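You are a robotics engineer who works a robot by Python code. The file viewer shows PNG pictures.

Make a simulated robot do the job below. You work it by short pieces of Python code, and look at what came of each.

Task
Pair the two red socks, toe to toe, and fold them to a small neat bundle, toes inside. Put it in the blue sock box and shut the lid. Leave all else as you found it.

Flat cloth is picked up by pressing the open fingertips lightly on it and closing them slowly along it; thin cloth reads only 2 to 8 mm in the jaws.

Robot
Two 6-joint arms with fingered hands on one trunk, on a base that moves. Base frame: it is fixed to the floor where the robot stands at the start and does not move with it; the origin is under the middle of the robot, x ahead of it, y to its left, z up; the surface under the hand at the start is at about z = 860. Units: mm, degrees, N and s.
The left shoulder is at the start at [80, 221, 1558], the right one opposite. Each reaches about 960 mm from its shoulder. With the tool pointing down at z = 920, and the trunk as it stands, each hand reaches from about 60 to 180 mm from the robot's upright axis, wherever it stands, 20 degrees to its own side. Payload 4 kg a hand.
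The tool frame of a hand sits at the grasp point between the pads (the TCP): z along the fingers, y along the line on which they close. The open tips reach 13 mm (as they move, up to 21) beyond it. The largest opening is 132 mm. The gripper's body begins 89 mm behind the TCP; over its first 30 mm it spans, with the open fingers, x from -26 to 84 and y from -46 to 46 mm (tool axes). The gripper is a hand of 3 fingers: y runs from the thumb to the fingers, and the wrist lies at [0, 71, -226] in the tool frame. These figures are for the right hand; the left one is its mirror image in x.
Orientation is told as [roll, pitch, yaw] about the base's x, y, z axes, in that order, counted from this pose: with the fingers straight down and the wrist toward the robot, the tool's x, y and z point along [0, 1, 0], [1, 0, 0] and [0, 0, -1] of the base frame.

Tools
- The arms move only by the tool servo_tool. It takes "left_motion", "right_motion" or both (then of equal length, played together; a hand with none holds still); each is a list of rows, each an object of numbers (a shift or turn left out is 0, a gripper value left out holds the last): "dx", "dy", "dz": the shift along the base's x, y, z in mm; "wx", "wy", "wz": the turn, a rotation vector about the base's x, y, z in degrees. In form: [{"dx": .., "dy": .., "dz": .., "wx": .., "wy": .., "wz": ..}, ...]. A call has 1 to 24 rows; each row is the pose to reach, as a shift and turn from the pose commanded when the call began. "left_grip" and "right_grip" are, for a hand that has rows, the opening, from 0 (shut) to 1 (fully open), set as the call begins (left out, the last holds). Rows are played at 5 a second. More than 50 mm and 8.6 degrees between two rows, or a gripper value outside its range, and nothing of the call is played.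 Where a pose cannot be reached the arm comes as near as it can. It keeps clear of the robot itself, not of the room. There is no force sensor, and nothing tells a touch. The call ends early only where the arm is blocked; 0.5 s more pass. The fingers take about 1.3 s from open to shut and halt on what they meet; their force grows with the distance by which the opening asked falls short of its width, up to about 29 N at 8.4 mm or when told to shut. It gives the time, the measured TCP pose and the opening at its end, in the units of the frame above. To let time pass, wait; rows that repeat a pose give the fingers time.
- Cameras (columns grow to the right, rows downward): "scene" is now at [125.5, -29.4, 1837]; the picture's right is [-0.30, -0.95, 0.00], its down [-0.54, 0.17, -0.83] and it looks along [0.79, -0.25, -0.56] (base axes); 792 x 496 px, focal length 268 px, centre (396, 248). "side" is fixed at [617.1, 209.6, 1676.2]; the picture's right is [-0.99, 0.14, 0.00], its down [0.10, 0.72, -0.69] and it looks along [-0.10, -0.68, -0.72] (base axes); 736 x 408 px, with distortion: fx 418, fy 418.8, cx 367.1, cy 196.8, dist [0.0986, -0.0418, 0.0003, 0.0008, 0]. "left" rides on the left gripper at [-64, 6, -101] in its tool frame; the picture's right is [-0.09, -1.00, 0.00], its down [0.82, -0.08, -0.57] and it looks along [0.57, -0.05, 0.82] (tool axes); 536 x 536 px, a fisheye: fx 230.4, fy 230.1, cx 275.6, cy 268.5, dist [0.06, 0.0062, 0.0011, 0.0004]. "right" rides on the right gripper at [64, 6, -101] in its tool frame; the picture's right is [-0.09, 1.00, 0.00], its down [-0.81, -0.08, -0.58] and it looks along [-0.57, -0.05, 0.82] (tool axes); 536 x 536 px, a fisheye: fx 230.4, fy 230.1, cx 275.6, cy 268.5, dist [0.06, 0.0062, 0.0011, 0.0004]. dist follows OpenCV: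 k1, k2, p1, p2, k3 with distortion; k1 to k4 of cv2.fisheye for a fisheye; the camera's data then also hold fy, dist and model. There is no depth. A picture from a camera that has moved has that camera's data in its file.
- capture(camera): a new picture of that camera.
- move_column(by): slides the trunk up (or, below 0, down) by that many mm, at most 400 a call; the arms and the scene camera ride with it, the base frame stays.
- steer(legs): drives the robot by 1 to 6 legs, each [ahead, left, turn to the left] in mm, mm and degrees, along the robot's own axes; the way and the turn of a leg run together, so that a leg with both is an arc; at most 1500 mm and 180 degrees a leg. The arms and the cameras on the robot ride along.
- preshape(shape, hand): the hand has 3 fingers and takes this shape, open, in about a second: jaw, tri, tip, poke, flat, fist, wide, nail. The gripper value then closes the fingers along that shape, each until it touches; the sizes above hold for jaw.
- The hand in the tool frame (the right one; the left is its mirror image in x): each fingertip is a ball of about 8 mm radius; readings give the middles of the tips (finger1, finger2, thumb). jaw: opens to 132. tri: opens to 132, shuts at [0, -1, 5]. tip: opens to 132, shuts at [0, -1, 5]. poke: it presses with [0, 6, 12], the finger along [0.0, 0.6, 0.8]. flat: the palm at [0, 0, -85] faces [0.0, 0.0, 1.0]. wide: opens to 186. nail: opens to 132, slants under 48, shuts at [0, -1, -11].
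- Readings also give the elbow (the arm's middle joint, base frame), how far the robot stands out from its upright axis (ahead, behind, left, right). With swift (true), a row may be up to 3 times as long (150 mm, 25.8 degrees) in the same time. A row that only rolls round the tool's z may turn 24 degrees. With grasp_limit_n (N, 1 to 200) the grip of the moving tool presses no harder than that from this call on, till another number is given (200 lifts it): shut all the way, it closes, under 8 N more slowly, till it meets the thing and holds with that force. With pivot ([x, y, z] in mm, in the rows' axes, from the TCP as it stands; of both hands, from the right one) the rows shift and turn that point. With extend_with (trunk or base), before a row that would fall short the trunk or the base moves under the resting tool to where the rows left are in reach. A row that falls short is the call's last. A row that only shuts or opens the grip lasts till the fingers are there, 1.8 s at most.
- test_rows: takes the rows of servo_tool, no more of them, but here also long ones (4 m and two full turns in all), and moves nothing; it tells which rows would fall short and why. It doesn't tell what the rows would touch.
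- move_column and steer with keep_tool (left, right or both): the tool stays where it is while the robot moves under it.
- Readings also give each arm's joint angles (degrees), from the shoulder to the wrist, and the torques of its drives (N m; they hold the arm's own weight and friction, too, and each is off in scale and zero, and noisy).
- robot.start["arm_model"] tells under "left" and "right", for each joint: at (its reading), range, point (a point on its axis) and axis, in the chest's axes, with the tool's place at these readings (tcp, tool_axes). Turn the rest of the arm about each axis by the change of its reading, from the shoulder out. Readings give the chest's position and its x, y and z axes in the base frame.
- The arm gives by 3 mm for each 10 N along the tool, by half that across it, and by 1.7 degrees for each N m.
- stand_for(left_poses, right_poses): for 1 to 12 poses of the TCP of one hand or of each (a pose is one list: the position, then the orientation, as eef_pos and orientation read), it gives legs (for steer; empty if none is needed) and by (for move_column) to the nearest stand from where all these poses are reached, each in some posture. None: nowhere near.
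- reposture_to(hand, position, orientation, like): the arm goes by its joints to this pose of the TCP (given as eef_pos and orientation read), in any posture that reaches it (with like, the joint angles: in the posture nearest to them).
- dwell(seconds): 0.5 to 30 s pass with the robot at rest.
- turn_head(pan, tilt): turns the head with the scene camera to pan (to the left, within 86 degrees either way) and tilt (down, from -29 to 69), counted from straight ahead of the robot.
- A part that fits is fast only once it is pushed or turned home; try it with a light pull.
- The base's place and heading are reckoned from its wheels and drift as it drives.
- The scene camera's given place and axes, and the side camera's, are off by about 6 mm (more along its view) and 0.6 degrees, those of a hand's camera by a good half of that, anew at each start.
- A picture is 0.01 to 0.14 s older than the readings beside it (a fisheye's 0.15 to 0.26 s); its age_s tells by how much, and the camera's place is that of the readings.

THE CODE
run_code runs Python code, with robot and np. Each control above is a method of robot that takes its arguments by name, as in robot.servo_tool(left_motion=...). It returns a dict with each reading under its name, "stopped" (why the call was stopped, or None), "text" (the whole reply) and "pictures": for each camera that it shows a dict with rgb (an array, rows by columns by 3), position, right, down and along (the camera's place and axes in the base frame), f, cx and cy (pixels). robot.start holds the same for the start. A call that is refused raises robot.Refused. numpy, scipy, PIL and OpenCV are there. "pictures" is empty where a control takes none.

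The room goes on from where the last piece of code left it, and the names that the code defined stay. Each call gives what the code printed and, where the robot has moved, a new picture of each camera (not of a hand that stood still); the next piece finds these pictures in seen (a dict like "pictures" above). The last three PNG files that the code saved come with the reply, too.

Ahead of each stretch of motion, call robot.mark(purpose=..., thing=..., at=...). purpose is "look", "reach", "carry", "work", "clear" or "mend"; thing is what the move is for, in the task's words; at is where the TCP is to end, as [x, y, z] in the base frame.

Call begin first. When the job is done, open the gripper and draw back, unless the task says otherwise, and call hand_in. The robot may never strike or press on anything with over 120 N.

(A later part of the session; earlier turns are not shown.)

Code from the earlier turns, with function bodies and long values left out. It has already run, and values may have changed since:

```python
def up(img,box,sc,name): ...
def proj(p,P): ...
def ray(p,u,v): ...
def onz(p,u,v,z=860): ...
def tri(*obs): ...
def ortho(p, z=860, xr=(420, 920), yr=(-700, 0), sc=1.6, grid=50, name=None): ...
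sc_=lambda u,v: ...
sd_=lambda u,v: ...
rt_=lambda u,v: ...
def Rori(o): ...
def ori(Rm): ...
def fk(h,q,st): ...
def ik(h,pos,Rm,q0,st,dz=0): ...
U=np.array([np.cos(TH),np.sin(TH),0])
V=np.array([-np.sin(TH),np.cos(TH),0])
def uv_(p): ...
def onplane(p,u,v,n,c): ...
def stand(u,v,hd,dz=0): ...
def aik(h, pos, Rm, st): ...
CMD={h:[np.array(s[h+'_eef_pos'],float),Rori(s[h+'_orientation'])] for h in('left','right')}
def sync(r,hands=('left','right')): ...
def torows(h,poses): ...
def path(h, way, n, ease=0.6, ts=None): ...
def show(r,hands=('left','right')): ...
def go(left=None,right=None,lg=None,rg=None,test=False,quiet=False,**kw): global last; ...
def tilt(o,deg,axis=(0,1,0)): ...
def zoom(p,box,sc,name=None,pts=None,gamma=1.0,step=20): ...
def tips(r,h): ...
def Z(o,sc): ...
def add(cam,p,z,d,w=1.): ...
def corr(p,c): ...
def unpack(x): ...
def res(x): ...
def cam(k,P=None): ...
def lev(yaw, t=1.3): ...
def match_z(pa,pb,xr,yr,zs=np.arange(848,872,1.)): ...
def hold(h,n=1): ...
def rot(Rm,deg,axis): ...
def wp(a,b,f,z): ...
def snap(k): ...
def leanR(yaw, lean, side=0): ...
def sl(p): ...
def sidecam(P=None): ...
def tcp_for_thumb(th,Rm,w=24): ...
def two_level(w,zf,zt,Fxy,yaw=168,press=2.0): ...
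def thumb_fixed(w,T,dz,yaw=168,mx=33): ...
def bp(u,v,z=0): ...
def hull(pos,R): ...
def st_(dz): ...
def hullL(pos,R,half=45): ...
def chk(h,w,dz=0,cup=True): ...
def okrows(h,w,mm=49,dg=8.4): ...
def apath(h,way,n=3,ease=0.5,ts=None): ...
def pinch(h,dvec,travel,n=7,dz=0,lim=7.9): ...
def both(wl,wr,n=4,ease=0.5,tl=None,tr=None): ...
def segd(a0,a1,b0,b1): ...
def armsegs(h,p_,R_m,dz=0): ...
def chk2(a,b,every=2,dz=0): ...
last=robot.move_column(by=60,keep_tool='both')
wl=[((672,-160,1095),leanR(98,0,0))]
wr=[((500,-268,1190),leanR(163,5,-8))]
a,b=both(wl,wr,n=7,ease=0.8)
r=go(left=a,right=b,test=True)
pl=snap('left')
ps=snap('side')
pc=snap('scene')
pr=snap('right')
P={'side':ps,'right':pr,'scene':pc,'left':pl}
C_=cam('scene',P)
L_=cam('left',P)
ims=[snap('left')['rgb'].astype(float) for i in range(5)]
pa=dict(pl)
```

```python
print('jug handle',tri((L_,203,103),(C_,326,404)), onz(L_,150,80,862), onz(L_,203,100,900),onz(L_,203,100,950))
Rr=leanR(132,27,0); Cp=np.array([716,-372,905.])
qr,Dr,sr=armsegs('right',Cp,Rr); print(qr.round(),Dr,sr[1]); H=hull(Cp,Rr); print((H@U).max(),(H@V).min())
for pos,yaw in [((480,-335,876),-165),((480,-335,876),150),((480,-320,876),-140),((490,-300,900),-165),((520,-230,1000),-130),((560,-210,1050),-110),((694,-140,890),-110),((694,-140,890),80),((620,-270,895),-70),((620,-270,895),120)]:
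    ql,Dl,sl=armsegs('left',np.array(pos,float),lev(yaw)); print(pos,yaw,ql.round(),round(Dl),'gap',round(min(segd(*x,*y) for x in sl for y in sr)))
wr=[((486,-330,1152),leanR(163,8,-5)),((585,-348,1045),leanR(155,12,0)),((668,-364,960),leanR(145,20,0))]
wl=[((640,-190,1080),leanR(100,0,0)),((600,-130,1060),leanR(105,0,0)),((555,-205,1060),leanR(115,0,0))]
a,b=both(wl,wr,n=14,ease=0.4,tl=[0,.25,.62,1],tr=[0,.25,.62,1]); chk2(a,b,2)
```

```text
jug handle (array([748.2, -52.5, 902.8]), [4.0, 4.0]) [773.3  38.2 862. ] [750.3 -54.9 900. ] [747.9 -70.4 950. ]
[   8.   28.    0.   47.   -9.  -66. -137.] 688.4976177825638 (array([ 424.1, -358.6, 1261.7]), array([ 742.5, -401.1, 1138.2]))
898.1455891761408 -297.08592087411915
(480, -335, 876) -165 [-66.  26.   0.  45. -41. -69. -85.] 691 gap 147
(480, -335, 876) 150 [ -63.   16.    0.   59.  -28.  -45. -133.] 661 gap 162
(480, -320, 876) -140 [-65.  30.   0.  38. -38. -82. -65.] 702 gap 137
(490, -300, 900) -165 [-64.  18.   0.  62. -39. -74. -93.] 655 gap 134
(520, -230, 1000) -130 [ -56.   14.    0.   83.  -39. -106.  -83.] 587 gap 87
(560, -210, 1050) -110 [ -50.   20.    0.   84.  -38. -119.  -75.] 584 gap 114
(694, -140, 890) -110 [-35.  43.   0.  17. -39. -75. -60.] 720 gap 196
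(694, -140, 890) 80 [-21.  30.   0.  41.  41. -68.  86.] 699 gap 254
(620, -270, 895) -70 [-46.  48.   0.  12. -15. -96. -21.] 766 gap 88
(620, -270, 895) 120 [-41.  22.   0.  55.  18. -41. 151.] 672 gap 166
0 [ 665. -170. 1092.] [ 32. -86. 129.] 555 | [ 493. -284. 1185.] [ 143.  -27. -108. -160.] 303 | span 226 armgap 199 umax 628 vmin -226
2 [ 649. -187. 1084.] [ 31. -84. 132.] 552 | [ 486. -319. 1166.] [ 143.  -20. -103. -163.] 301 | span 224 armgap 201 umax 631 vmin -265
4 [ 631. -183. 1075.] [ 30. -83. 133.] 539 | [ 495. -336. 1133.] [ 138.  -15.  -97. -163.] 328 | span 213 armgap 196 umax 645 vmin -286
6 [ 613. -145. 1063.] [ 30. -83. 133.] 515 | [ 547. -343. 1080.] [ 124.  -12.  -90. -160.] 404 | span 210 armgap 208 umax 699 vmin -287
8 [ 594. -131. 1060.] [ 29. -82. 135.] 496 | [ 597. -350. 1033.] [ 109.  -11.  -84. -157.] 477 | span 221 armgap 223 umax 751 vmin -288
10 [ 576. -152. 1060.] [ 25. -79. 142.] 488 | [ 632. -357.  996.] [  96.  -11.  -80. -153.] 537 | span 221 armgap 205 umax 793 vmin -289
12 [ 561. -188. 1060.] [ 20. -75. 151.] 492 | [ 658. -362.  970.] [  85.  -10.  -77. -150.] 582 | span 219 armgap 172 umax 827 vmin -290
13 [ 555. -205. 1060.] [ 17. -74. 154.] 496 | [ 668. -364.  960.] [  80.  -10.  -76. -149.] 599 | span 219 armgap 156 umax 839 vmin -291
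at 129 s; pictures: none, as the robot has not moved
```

```python
robot.mark(purpose='mend',thing='red socks, to lay them out side by side',at=[662,-370,962])
wr=[((484,-328,1150),leanR(163,8,-5)),((580,-352,1045),leanR(156,12,0)),((662,-370,962),leanR(146,20,0))]
wl=[((640,-190,1075),leanR(100,0,0)),((590,-135,1045),leanR(105,0,0)),((545,-185,1000),leanR(110,0,0))]
a,b=both(wl,wr,n=14,ease=0.4,tl=[0,.25,.62,1],tr=[0,.25,.62,1]); chk2(a,b,2)
r=go(left=a,right=b,test=True)
if 'every row is in reach' in r['text']:
    go(left=a,right=b)
    pl=snap('left'); ps=snap('side'); pc=snap('scene'); pr=snap('right')
    zoom(pl,(240,60,536,360),4,'l.png',gamma=0.7)
    zoom(ps,(270,200,440,340),6,'s.png',gamma=0.8)
    zoom(pr,(200,130,500,380),4,'r.png',gamma=0.6)
```

```text
0 [ 666. -170. 1091.] [ 32. -86. 129.] 556 | [ 492. -283. 1184.] [ 143.  -27. -108. -160.] 303 | span 227 armgap 200 umax 627 vmin -225
2 [ 650. -187. 1081.] [ 31. -84. 131.] 554 | [ 484. -316. 1164.] [ 143.  -20. -103. -163.] 301 | span 226 armgap 201 umax 628 vmin -263
4 [ 629. -183. 1069.] [ 30. -82. 133.] 541 | [ 493. -335. 1131.] [ 138.  -15.  -97. -163.] 327 | span 214 armgap 196 umax 642 vmin -286
6 [ 606. -149. 1056.] [ 30. -82. 133.] 516 | [ 543. -346. 1079.] [ 125.  -12.  -89. -161.] 401 | span 208 armgap 206 umax 696 vmin -290
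8 [ 584. -136. 1040.] [ 29. -79. 134.] 502 | [ 591. -355. 1033.] [ 110.  -10.  -83. -158.] 473 | span 219 armgap 226 umax 746 vmin -293
10 [ 565. -149. 1023.] [ 27. -75. 137.] 504 | [ 626. -362.  997.] [  97.  -10.  -80. -155.] 532 | span 224 armgap 224 umax 789 vmin -295
12 [ 550. -173. 1007.] [ 24. -70. 142.] 514 | [ 652. -368.  971.] [  86.  -10.  -77. -152.] 577 | span 223 armgap 205 umax 822 vmin -297
13 [ 545. -185. 1000.] [ 23. -68. 144.] 520 | [ 662. -370.  962.] [  81.  -10.  -76. -151.] 593 | span 222 armgap 197 umax 834 vmin -298
every row is in reach
left fingertips at the last pose, as now bent (base frame): [[556.0, -178.0, 993.0], [533.0, -186.0, 993.0], [549.0, -195.0, 995.0]]
right fingertips at the last pose, as now bent (base frame): [[651.0, -379.0, 957.0], [664.0, -359.0, 958.0], [670.0, -377.0, 953.0]]
t 132.6 stopped None
left [ 545.5 -185.   998.3] [  0.1  -0.3 109.8] w 0.0 | cmd [ 545. -185. 1000.] [  0.   0. 110.]
   tips [[-11.8, 3.1, 4.6], [12.1, 4.1, 4.9], [0.0, -10.4, 3.5]] q [-37.2, 0.4, 0.0, 100.5, 22.4, -67.6, 144.2] tq [-0.16, 10.71, -0.8, 7.76, 0.38, 0.56, -0.15]
right [ 661.8 -371.6  962.3] [ -0.1 -19.9 145.8] w 0.0 | cmd [ 662. -370.  962.] [  0. -20. 146.]
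   tips [[11.0, 4.4, 5.8], [-11.7, 4.8, 5.3], [-0.5, -11.3, 3.7]] q [6.3, 11.1, 0.0, 83.0, -9.6, -76.3, -150.8] tq [0.64, 11.52, -1.14, 7.88, -0.16, 0.16, 0.2]
at 133 s; pictures: scene, right, left, side, l.png, s.png, r.png
```

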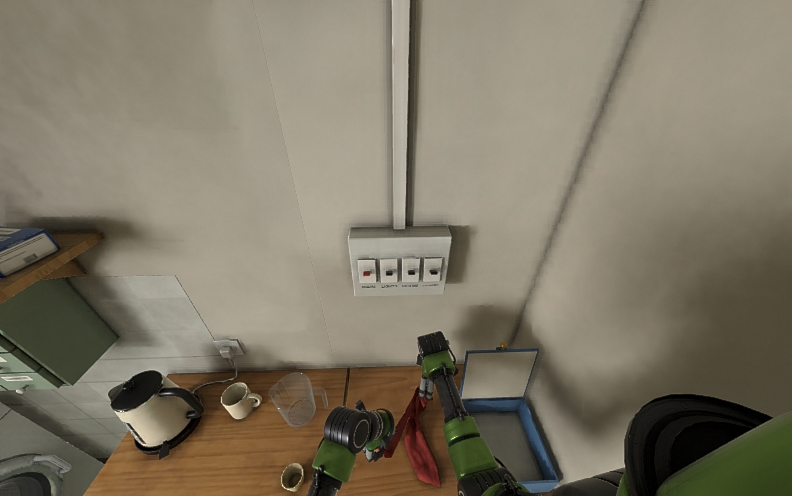

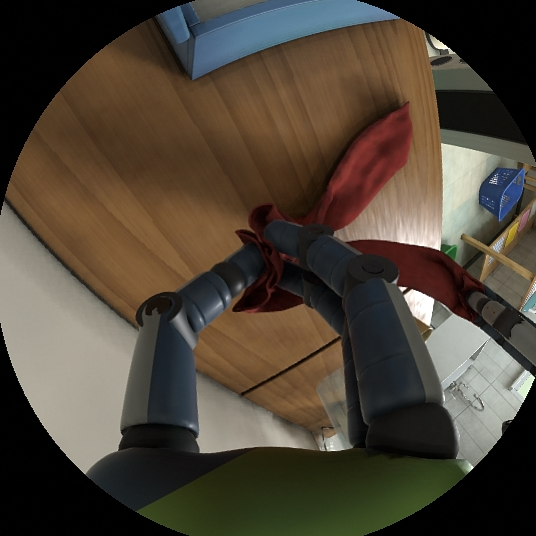

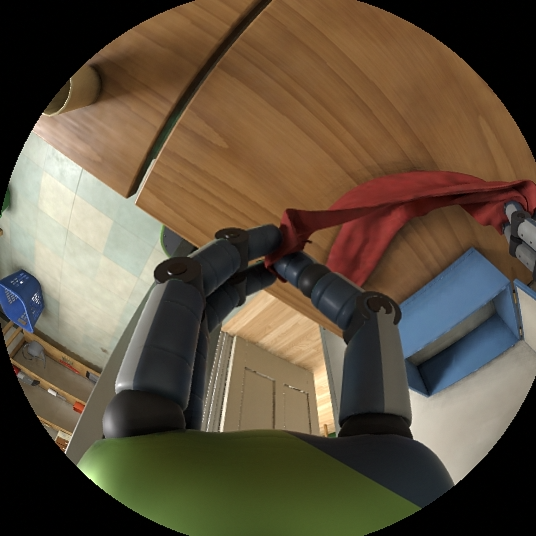

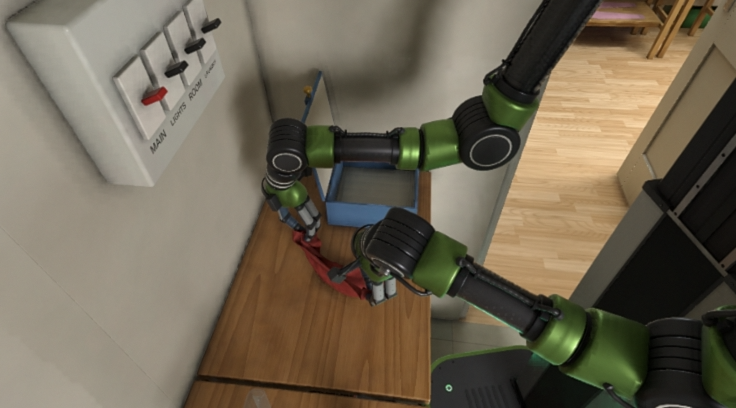

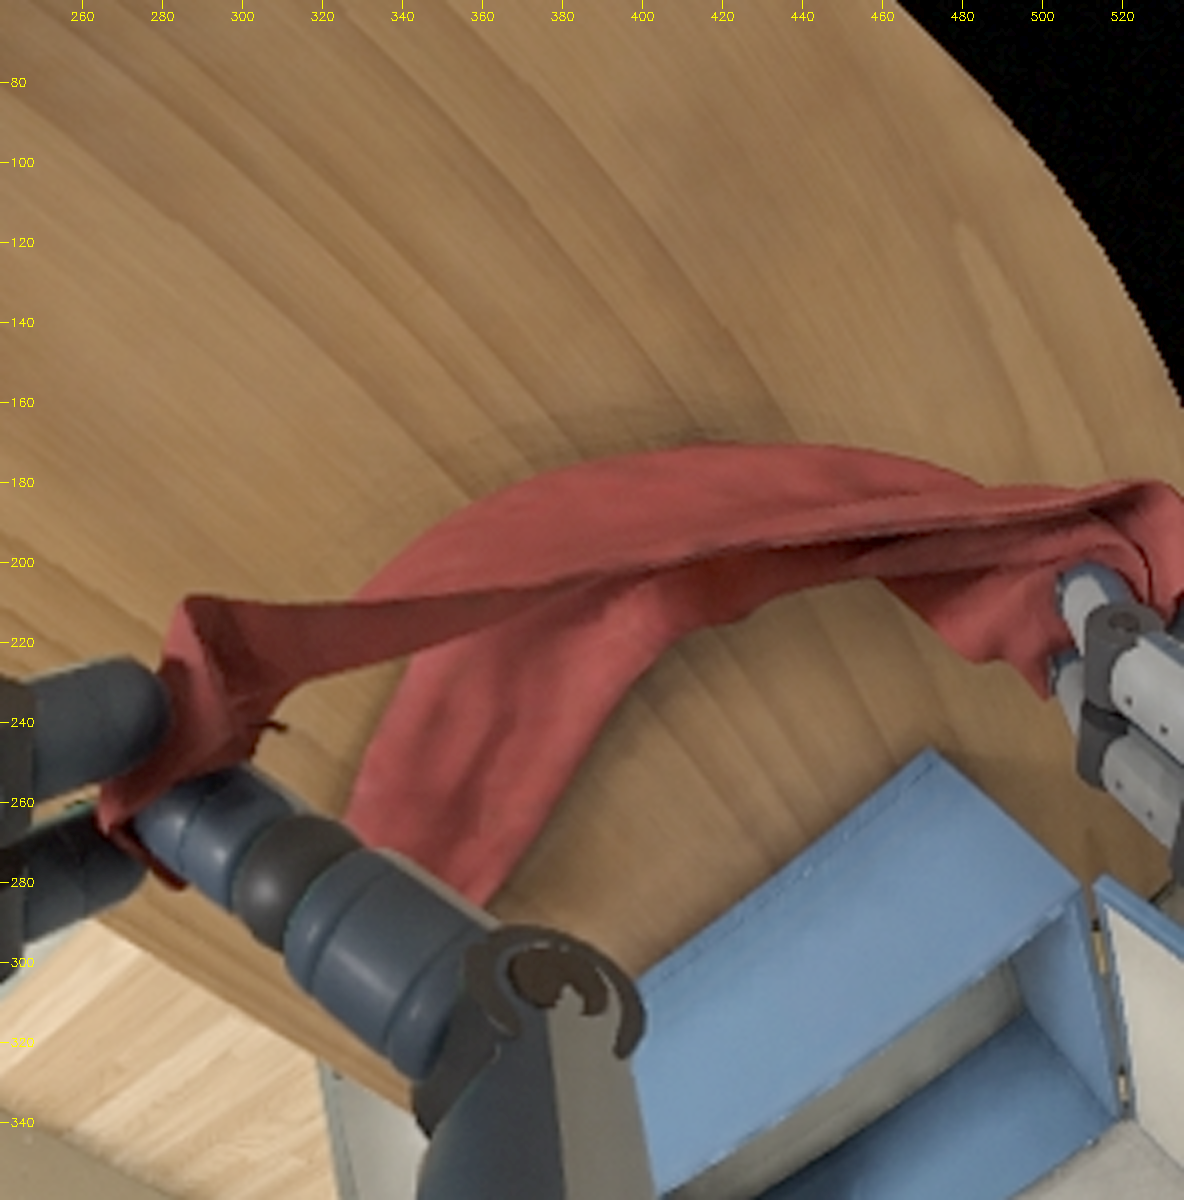

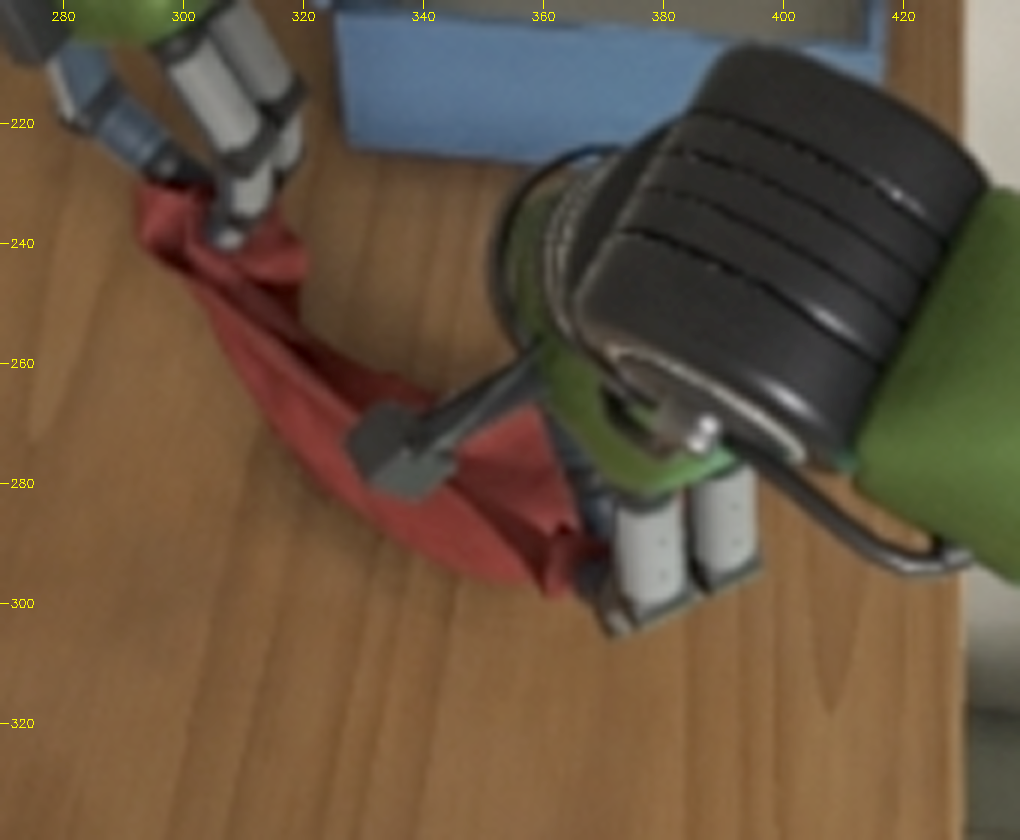

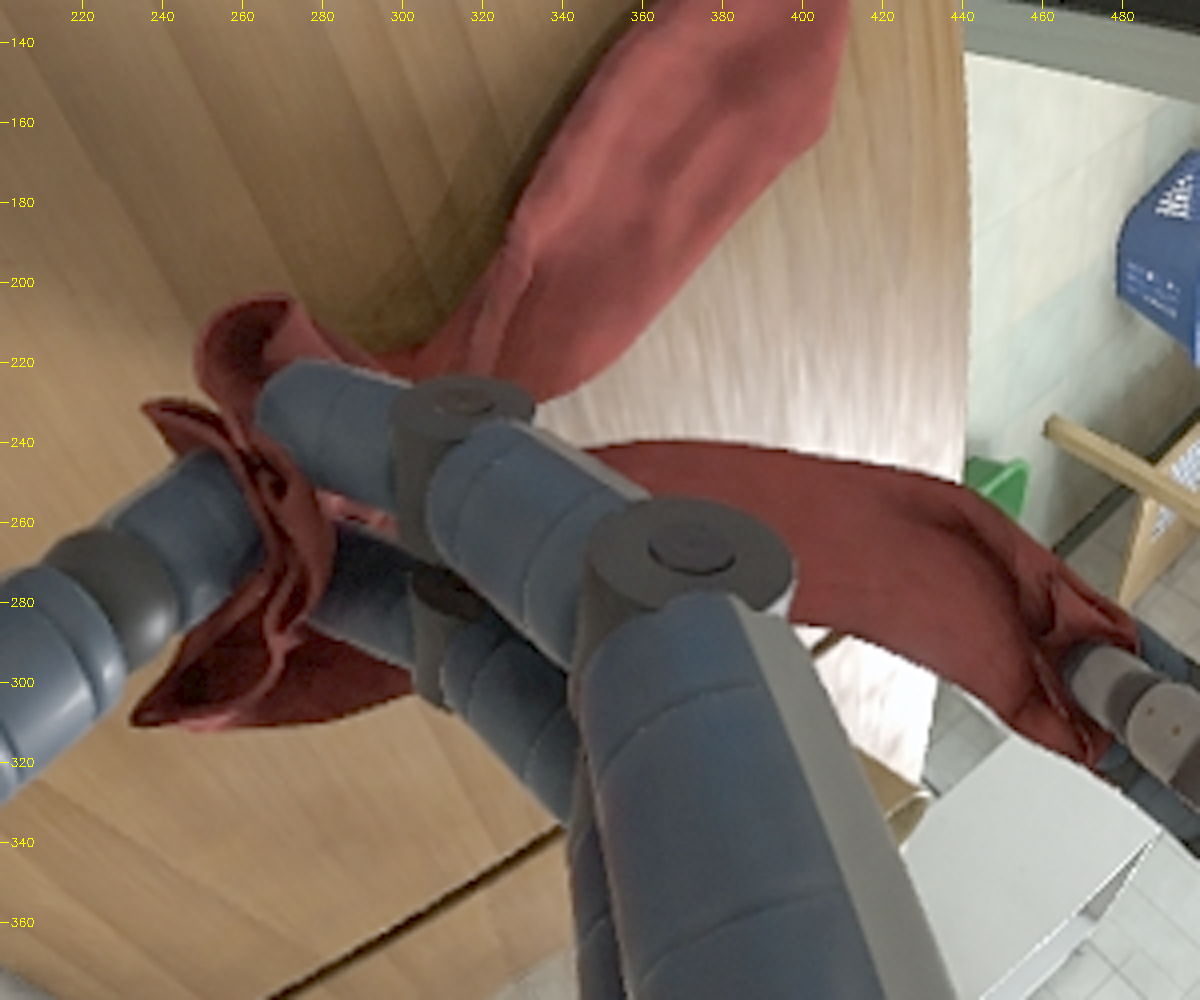

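```python
robot.mark(purpose='mend',thing='first red sock, to lay it flat',at=[682,-146,890])
wl=[((553,-174,958),leanR(106,0,0)),((618,-150,922),leanR(95,0,0)),((682,-146,890),leanR(82,0,0))]
wr=[((662,-371,936),leanR(143,22,0)),((686,-376,914),leanR(139,23,0)),((706,-378,898),leanR(134,24,0))]
a,b=both(wl,wr,n=11,ease=0.5,tl=[0,.25,.62,1],tr=[0,.25,.62,1]); chk2(a,b,3)
r=go(left=a,right=b,test=True)
if 'every row is in reach' in r['text']:
    go(left=a,right=b)
    pl=snap('left'); ps=snap('side'); pc=snap('scene'); pr=snap('right')
    zoom(pl,(200,100,536,400),3,'l.png',gamma=0.7)
    zoom(ps,(260,200,440,370),6,'s.png',gamma=0.8)
    zoom(pc,(330,360,470,496),7,'c.png',gamma=0.7)
```

```text
0 [ 546. -183.  989.] [ 24. -66. 142.] 527 | [ 662. -370.  955.] [  80.  -10.  -75. -150.] 599 | span 223 armgap 203 umax 835 vmin -299
3 [ 561. -169.  949.] [ 30. -64. 129.] 562 | [ 664. -372.  930.] [  73.  -10.  -72. -147.] 621 | span 228 armgap 233 umax 841 vmin -302
6 [ 626. -149.  918.] [ 38. -68. 109.] 625 | [ 689. -376.  912.] [  62.  -10.  -68. -143.] 654 | span 236 armgap 256 umax 868 vmin -303
9 [ 673. -146.  894.] [ 42. -69.  92.] 679 | [ 703. -378.  900.] [  54.  -11.  -65. -139.] 674 | span 234 armgap 254 umax 883 vmin -302
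10 [ 682. -146.  890.] [ 42. -68.  88.] 690 | [ 706. -378.  898.] [  52.  -11.  -65. -138.] 678 | span 233 armgap 253 umax 886 vmin -302
every row is in reach
left fingertips at the last pose, as now bent (base frame): [[695.0, -145.0, 883.0], [672.0, -141.0, 883.0], [681.0, -156.0, 885.0]]
right fingertips at the last pose, as now bent (base frame): [[693.0, -384.0, 893.0], [711.0, -368.0, 894.0], [712.0, -386.0, 889.0]]
t 135.5 stopped None
left [ 681.8 -146.3  888.1] [ 0.1 -0.2 82.3] w 0.0 | cmd [ 682. -146.  890.] [ 0.  0. 82.]
   tips [[-11.8, 3.1, 4.6], [12.1, 4.1, 4.9], [0.0, -10.4, 3.5]] q [-22.0, 25.7, 0.0, 47.4, 42.0, -68.3, 89.1] tq [0.05, 19.55, -0.8, 6.87, 0.46, 0.08, -0.14]
right [ 706.5 -381.1  895.9] [ -0.2 -23.9 133.9] w 0.0 | cmd [ 706. -378.  898.] [  0. -24. 134.]
   tips [[11.0, 4.4, 5.8], [-11.7, 4.8, 5.3], [-0.5, -11.3, 3.7]] q [8.3, 23.2, 0.0, 54.6, -10.9, -65.1, -138.1] tq [0.49, 14.06, -1.06, 7.67, -0.13, -0.1, 0.19]
at 136 s; pictures: scene, right, left, side, l.png, s.png, c.png
```

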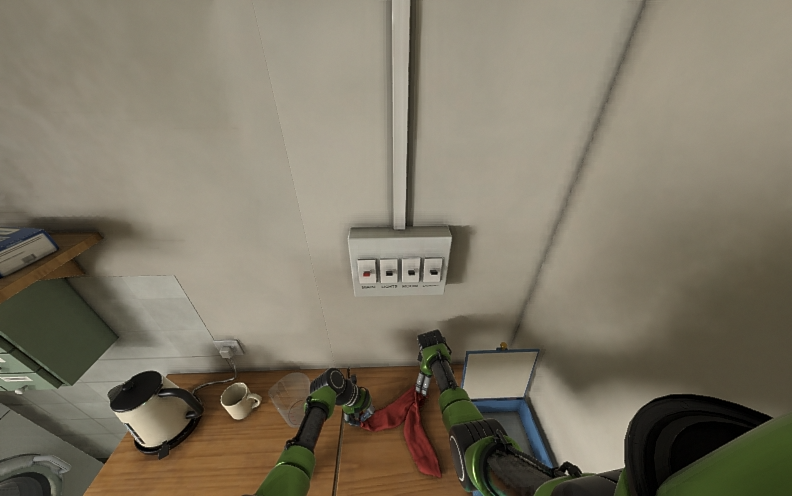

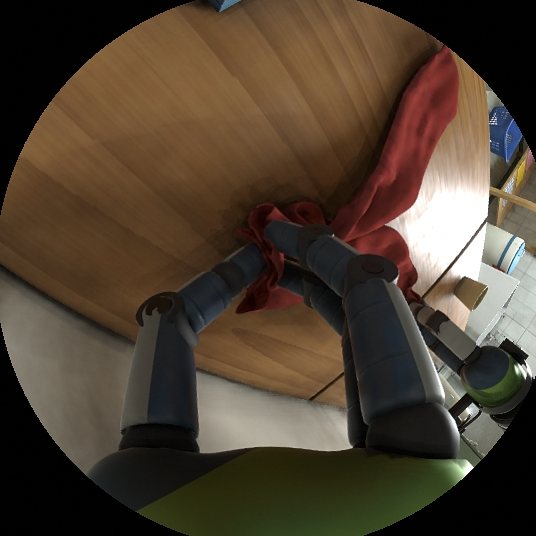

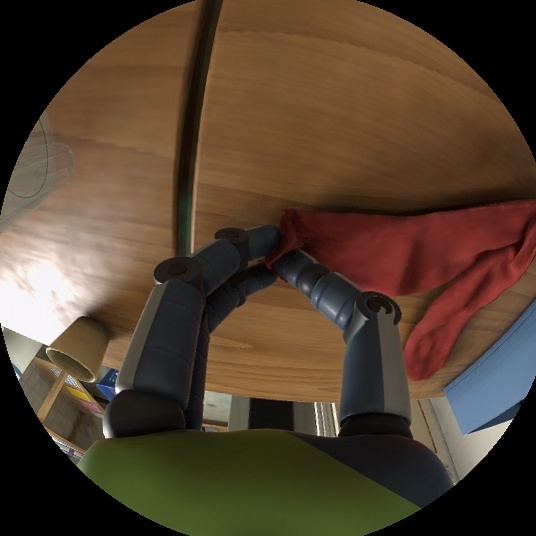

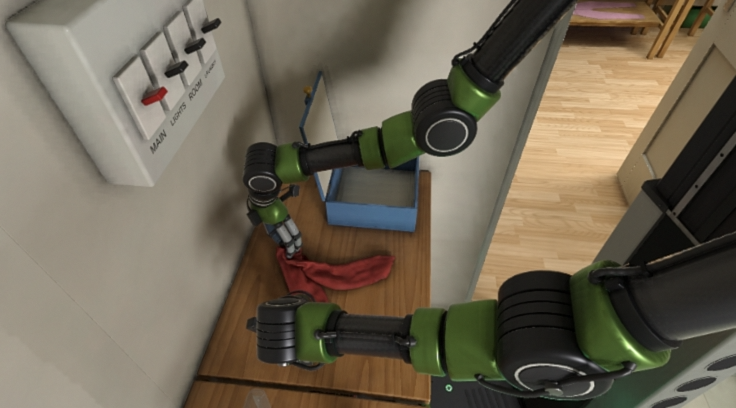

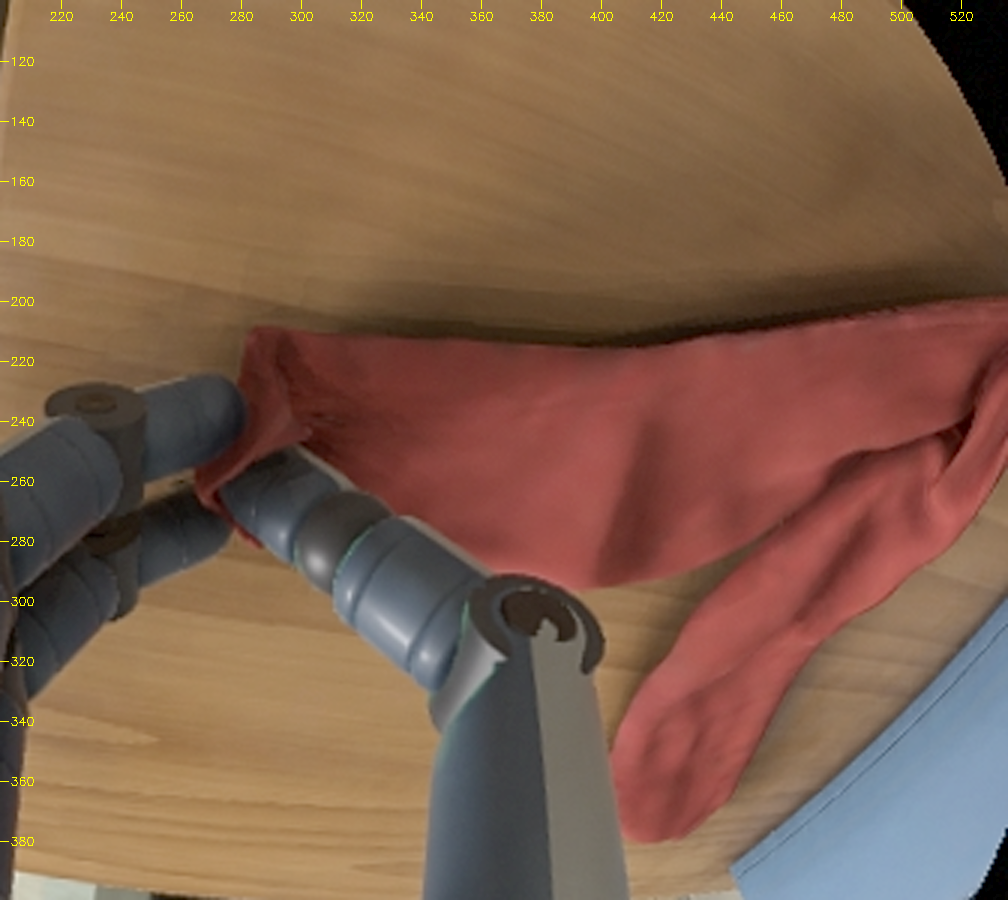

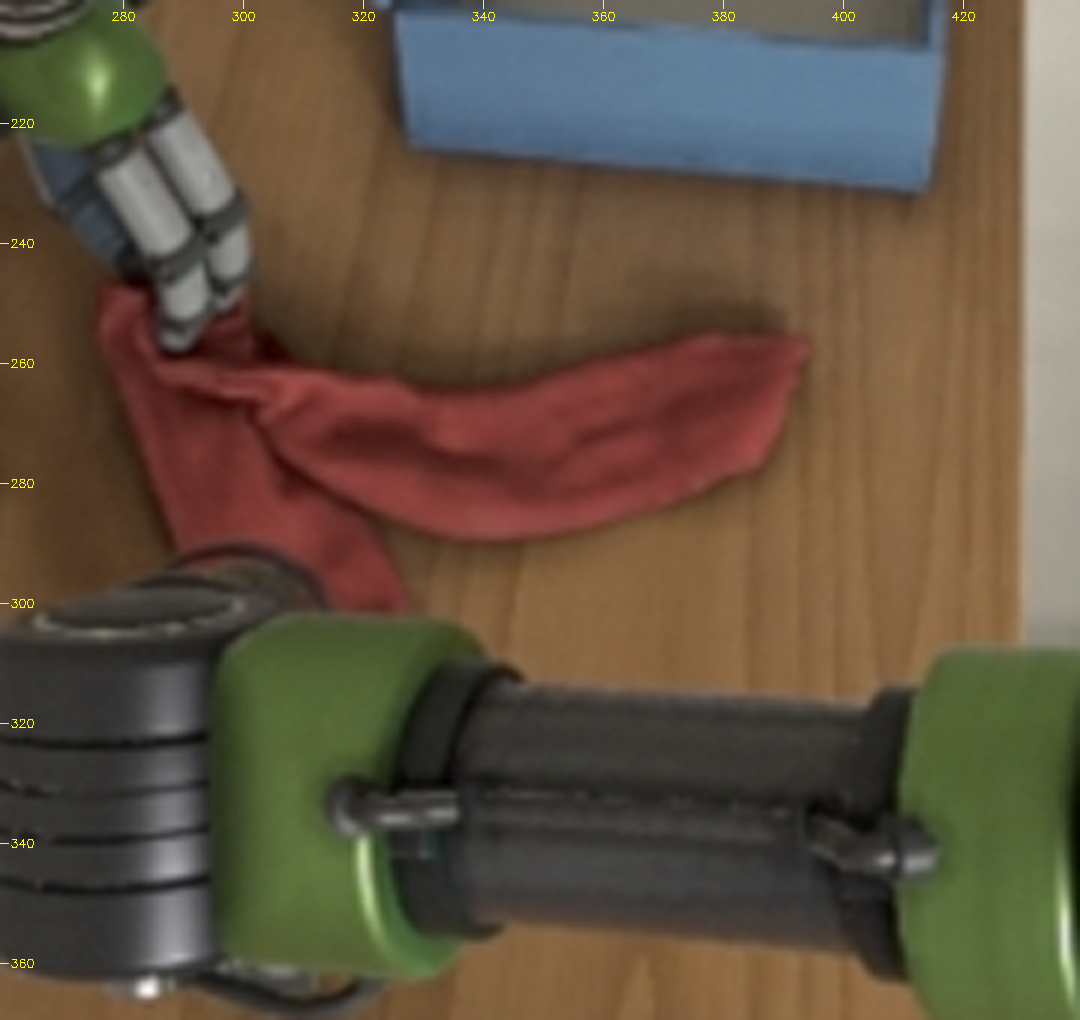

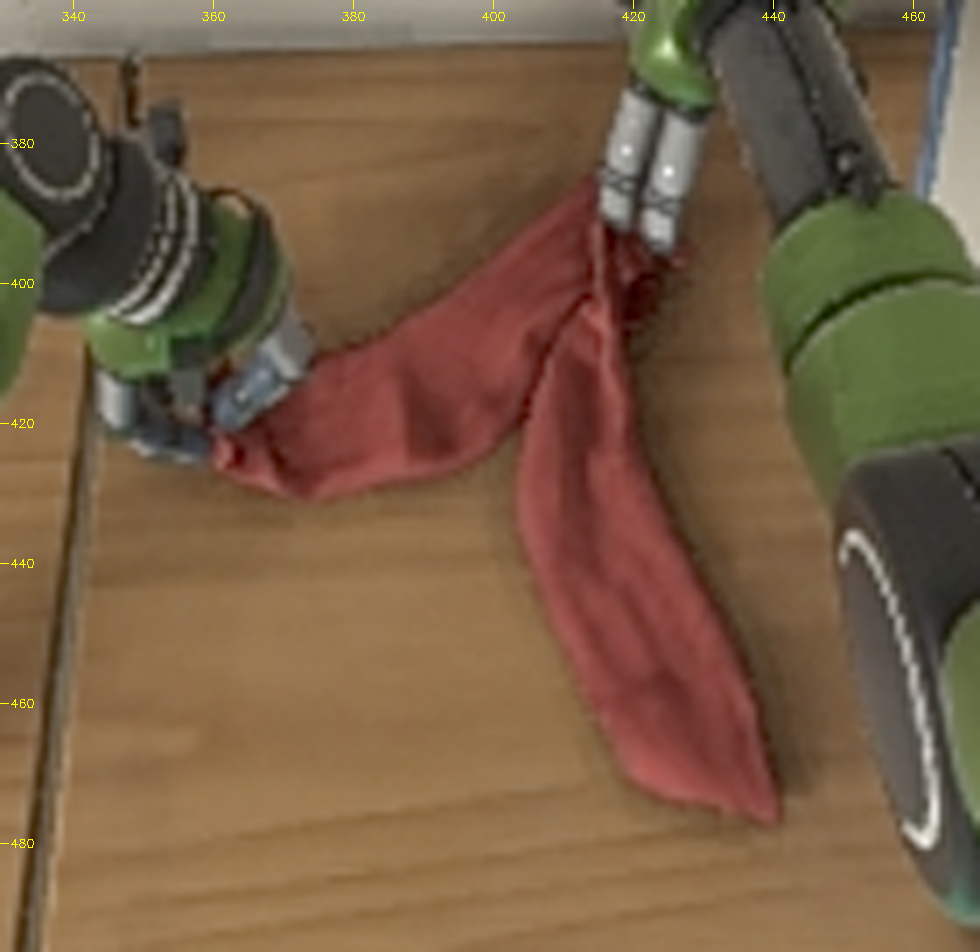

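```python
pl_A,pc_A,ps_A=pl,pc,ps
robot.mark(purpose='clear',thing="first red sock's toe, smoothing it on the way off",at=[680,-100,915])
w=apath('left',[((682,-146,884),leanR(84,14,0)),((682,-120,883),leanR(85,18,0)),((682,-92,881.5),leanR(85,20,0)),((672,-92,915),leanR(88,20,0))],12,ease=0.2,ts=[0,.28,.52,.76,1])
for p_,R_m in w[::3]+[w[-1]]:
    H=hullL(p_,R_m,20); print(p_.round(),aik('left',p_,R_m,last)[0][4:].round(),'handle %.0f jug %.0f zmin %.0f'%(np.hypot(H[:,0]-749,H[:,1]+62).min(),np.hypot(H[:,0]-773,H[:,1]-38).min(),H[:6,2].min()))
r=go(left=w,test=True)
if 'every row is in reach' in r['text']:
    go(left=w,lg=24/132,grasp_limit_n=200)
    pl=snap('left'); pc=snap('scene'); L_=cam('left',{'left':pl})
    zoom(pl,(200,130,536,400),3,'l.png',gamma=0.7)
    ortho(L_,z=867,xr=(560,780),yr=(-340,-60),sc=4,name='o.png')
```

```text
[ 682. -146.  888.] [ 38. -67.  92.] handle 34 jug 128 zmin 919
[ 682. -145.  884.] [ 26. -64. 101.] handle 40 jug 135 zmin 898
[ 682. -110.  883.] [ 22. -66. 103.] handle 35 jug 108 zmin 891
[680. -92. 888.] [ 20. -69. 104.] handle 44 jug 96 zmin 894
[672. -92. 915.] [ 19. -74. 109.] handle 40 jug 102 zmin 921
every row is in reach
left fingertips at the last pose, as now bent (base frame): [[685.0, -88.0, 909.0], [661.0, -87.0, 909.0], [673.0, -101.0, 906.0]]
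t 138.5 stopped None
left [673.5 -91.6 914. ] [  0.1 -20.1  88.1] w 23.3 | cmd [672. -92. 915.] [ -0. -20.  88.]
   tips [[-12.4, 19.6, 5.4], [12.0, 20.8, 4.7], [-0.1, -21.3, 4.9]] q [-25.4, 21.3, 0.0, 60.4, 19.0, -74.4, 109.0] tq [-0.22, 19.28, -0.69, 7.02, 0.02, 0.0, -0.06]
at 139 s; pictures: scene, left, side, l.png, o.png
```

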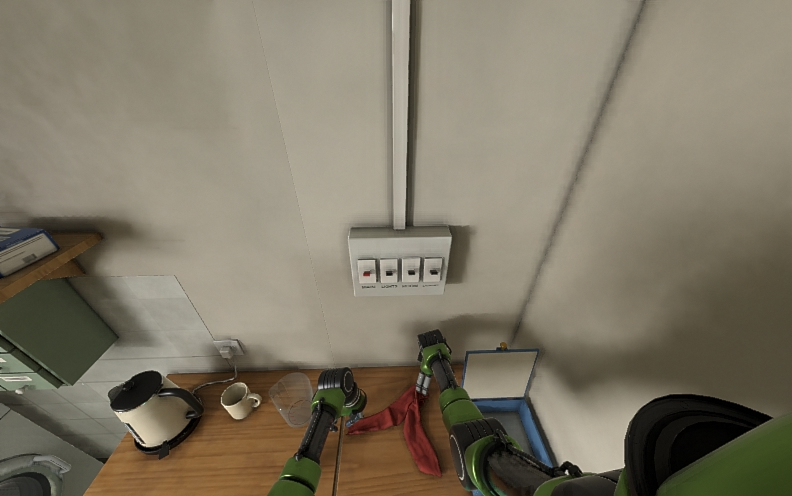

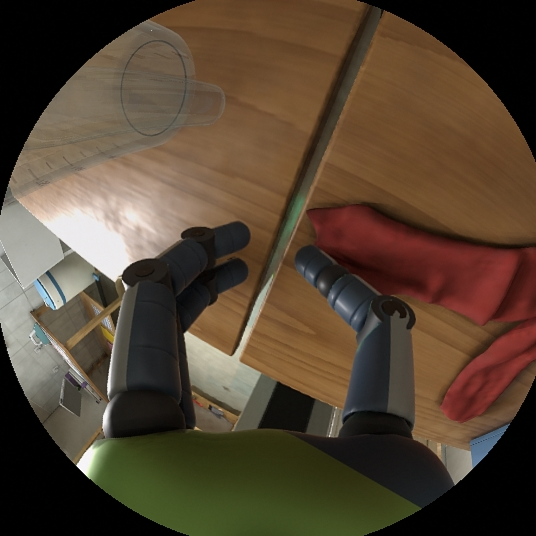

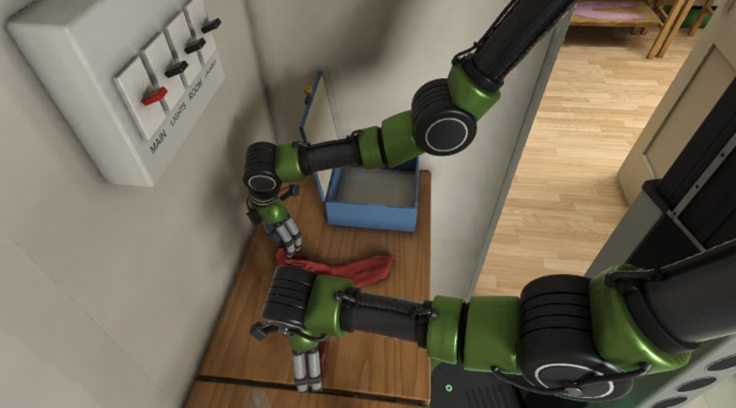

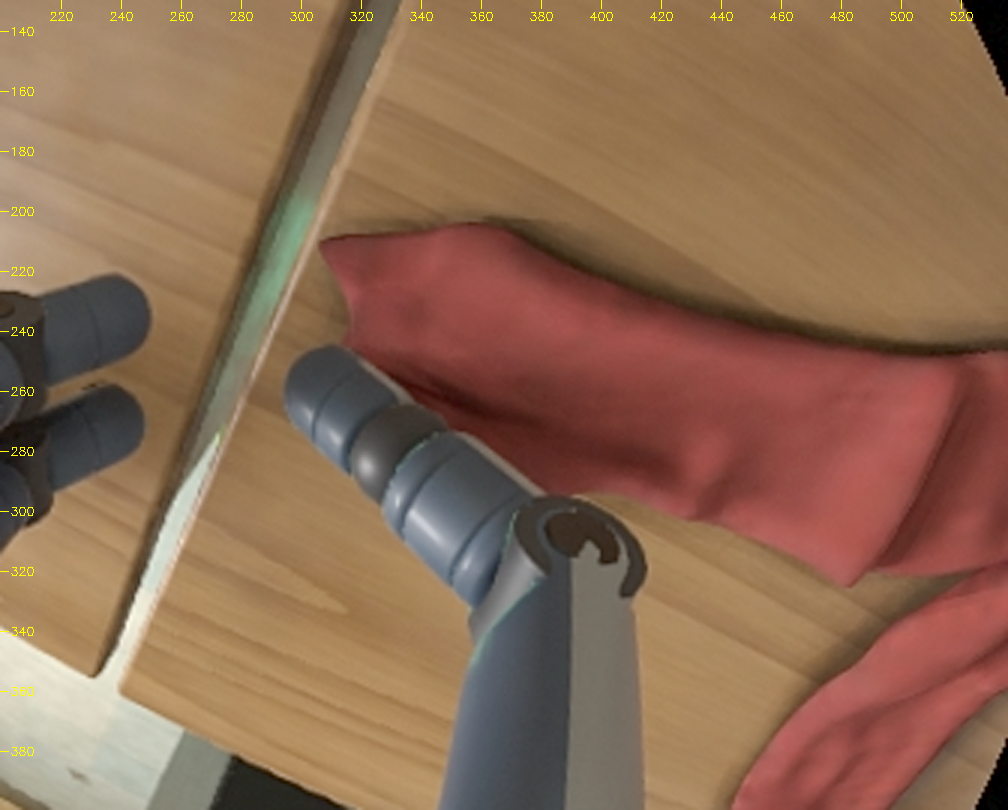

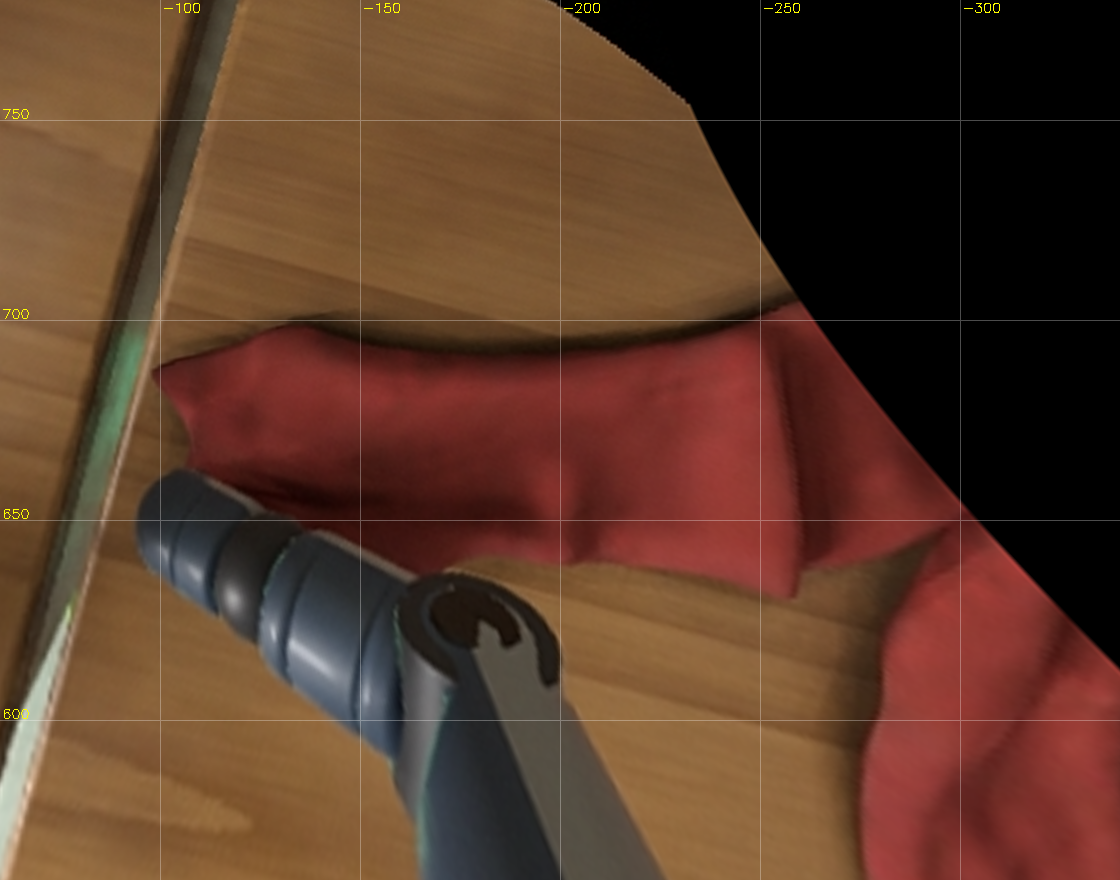

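```python
ps=snap('side'); pc=snap('scene'); pr=snap('right')
P={'side':ps,'right':pr,'scene':pc}
S_=sidecam(P); R_=cam('right',P); C_=cam('scene',P)
ortho(S_,z=868,xr=(430,770),yr=(-440,-220),sc=3.5,name='o.png')
ortho(C_,z=868,xr=(430,770),yr=(-440,-60),sc=3,name='c.png')
print(tri((S_,394.5,257),(C_,440,474.5)))
def chkL(w,every=2):
    qr,Dr,sr=armsegs('right',*CMD['right'])
    for i in sorted(set(list(range(0,len(w),every))+[len(w)-1])):
        ql,Dl,sl=armsegs('left',*w[i]); H=hullL(*w[i],half=25)
        print(i,w[i][0].round(),ql[3:].round(),round(Dl),'gap %.0f zmin %.0f vmin %.0f handle %.0f'%(min(segd(*x,*y) for x in sl for y in sr),H[:,2].min(),(H@V).min(),np.hypot(H[:,0]-749,H[:,1]+62).min()))
w1=apath('left',[((625,-135,945),leanR(40,24,0)),((590,-185,945),leanR(-20,28,0)),((555,-245,940),leanR(-85,22,0)),((505,-335,915),leanR(-160,3,0))],20,ease=0.15); print(len(w1)); chkL(w1,3)
```

```text
(array([ 471.1, -345.4,  864.5]), [2.3, 2.3])
33
0 [665. -98. 921.] [ 63.  19. -77. 104.] 653 gap 271 zmin 897 vmin -18 handle 51
3 [ 643. -117.  938.] [ 70.  18. -87.  90.] 630 gap 246 zmin 913 vmin -44 handle 58
6 [ 624. -136.  945.] [ 75.  15. -94.  73.] 615 gap 226 zmin 920 vmin -74 handle 91
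9 [ 609. -156.  945.] [ 79.  12. -99.  53.] 603 gap 215 zmin 919 vmin -101 handle 110
12 [ 596. -175.  945.] [  81.    7. -102.   31.] 594 gap 208 zmin 918 vmin -110 handle 136
15 [ 583. -196.  945.] [  81.    1. -104.    8.] 595 gap 198 zmin 918 vmin -119 handle 176
18 [ 570. -218.  943.] [  78.   -5. -105.  -16.] 605 gap 180 zmin 918 vmin -126 handle 214
21 [ 557. -241.  940.] [  73.  -11. -103.  -38.] 621 gap 155 zmin 916 vmin -156 handle 198
24 [ 543. -266.  936.] [ 68. -20. -98. -55.] 636 gap 113 zmin 914 vmin -183 handle 202
27 [ 529. -292.  929.] [ 63. -28. -91. -69.] 652 gap 81 zmin 910 vmin -221 handle 231
30 [ 514. -318.  921.] [ 57. -34. -82. -81.] 667 gap 75 zmin 905 vmin -249 handle 259
32 [ 505. -335.  915.] [ 52. -38. -76. -88.] 677 gap 84 zmin 900 vmin -262 handle 281
at 139 s; pictures: o.png, c.png
```

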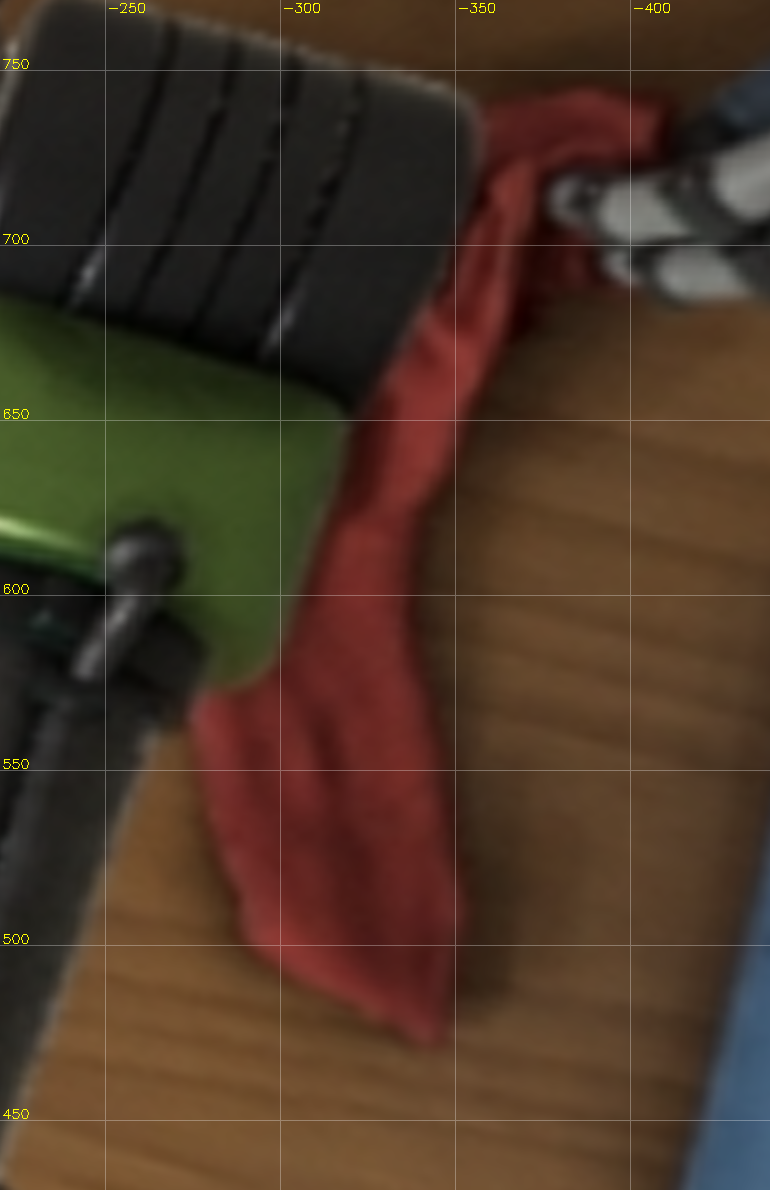

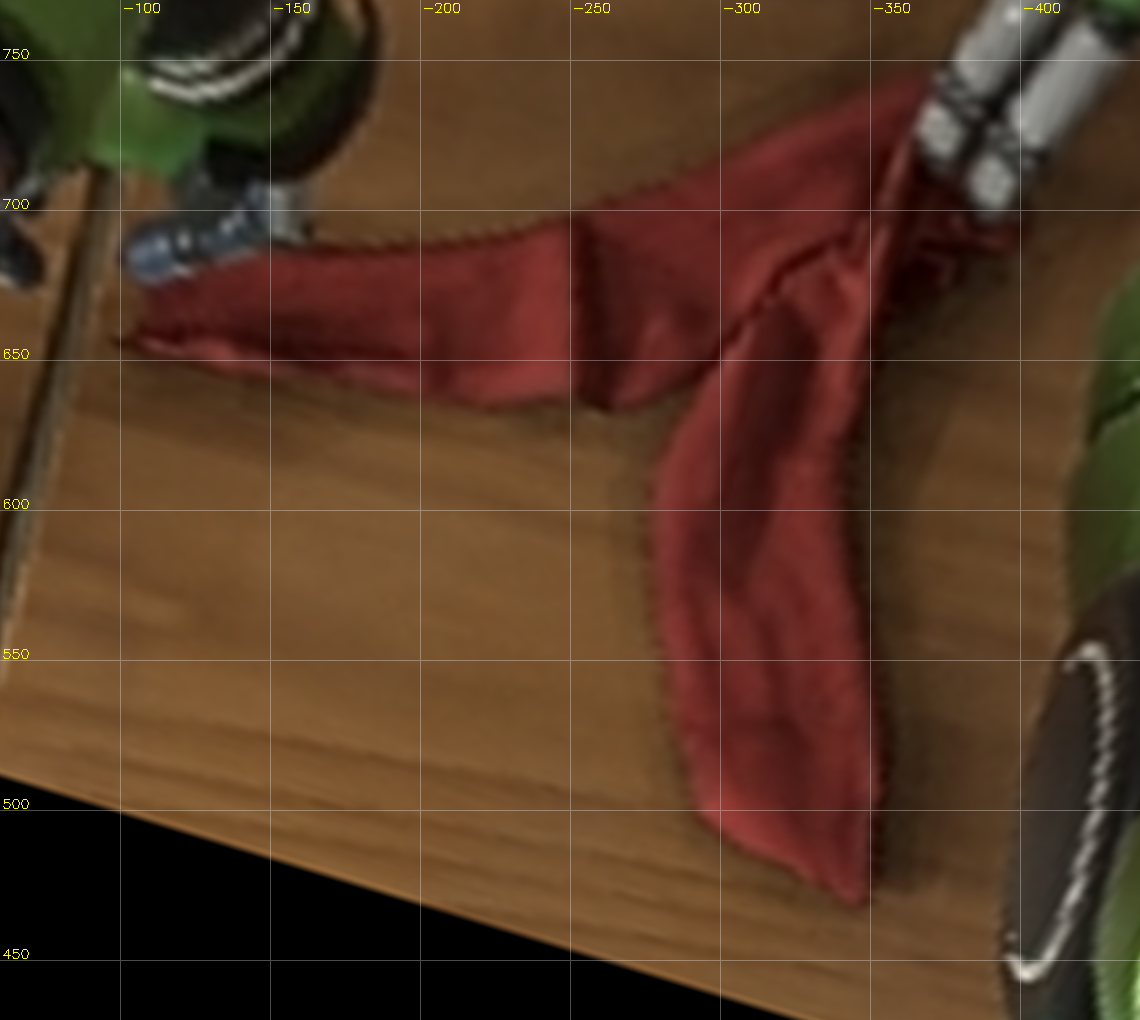

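```python
way=[((635,-125,945),leanR(40,24,0)),((600,-150,945),leanR(-20,28,0)),((565,-180,940),leanR(-85,20,0)),((535,-235,915),leanR(-150,5,0)),((515,-312,896),leanR(-193,1.3,0))]
w1=apath('left',way,20,ease=0.1); print(len(w1)); chkL(w1,3)
chkL([(np.array([514,-320,875.]),lev(-193))])
r=go(left=w1[1::2]+[w1[-1],(np.array([514,-320,875.]),lev(-193))],test=True)
```

```text
36
0 [666. -98. 921.] [ 62.  19. -78. 104.] 653 gap 271 zmin 898 vmin -18 handle 49
3 [ 648. -114.  939.] [ 70.  18. -88.  88.] 631 gap 249 zmin 914 vmin -40 handle 52
6 [ 632. -127.  945.] [ 75.  15. -95.  69.] 615 gap 236 zmin 920 vmin -64 handle 80
9 [ 618. -137.  945.] [  80.   11. -100.   47.] 599 gap 235 zmin 919 vmin -80 handle 94
12 [ 604. -147.  945.] [  84.    5. -103.   23.] 585 gap 239 zmin 918 vmin -77 handle 113
15 [ 591. -157.  945.] [  84.   -1. -106.   -1.] 583 gap 237 zmin 918 vmin -77 handle 145
18 [ 577. -168.  943.] [  82.   -8. -106.  -26.] 590 gap 226 zmin 918 vmin -78 handle 187
21 [ 565. -181.  940.] [  79.  -15. -104.  -49.] 601 gap 206 zmin 916 vmin -98 handle 165
24 [ 553. -197.  933.] [ 77. -24. -97. -67.] 610 gap 171 zmin 912 vmin -118 handle 154
27 [ 543. -217.  923.] [ 73. -31. -88. -82.] 622 gap 143 zmin 905 vmin -147 handle 171
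30 [ 532. -243.  912.] [ 70. -35. -77. -96.] 632 gap 128 zmin 897 vmin -168 handle 195
33 [ 522. -282.  903.] [  66.  -35.  -64. -110.] 642 gap 125 zmin 888 vmin -189 handle 240
35 [ 515. -312.  896.] [  62.  -33.  -55. -120.] 653 gap 124 zmin 882 vmin -203 handle 260
0 [ 514. -320.  875.] [  54.  -36.  -51. -116.] 672 gap 137 zmin 861 vmin -211 handle 266
left hand would fall short: row 12, 13, 14, 15, 16, 17, 18, 19, 20 (row 12: joint 6 at its end (1 is at the shoulder); short by 7.0 mm and 126.0 degrees; another posture of the arm reaches the last pose; with extend_with the robot looks for a place from which the rows are in reach)
left fingertips at the last pose, as now bent (base frame): [[498.0, -304.0, 868.0], [492.0, -327.0, 868.0], [535.0, -325.0, 867.0]]
at 139 s; pictures: scene, side
```

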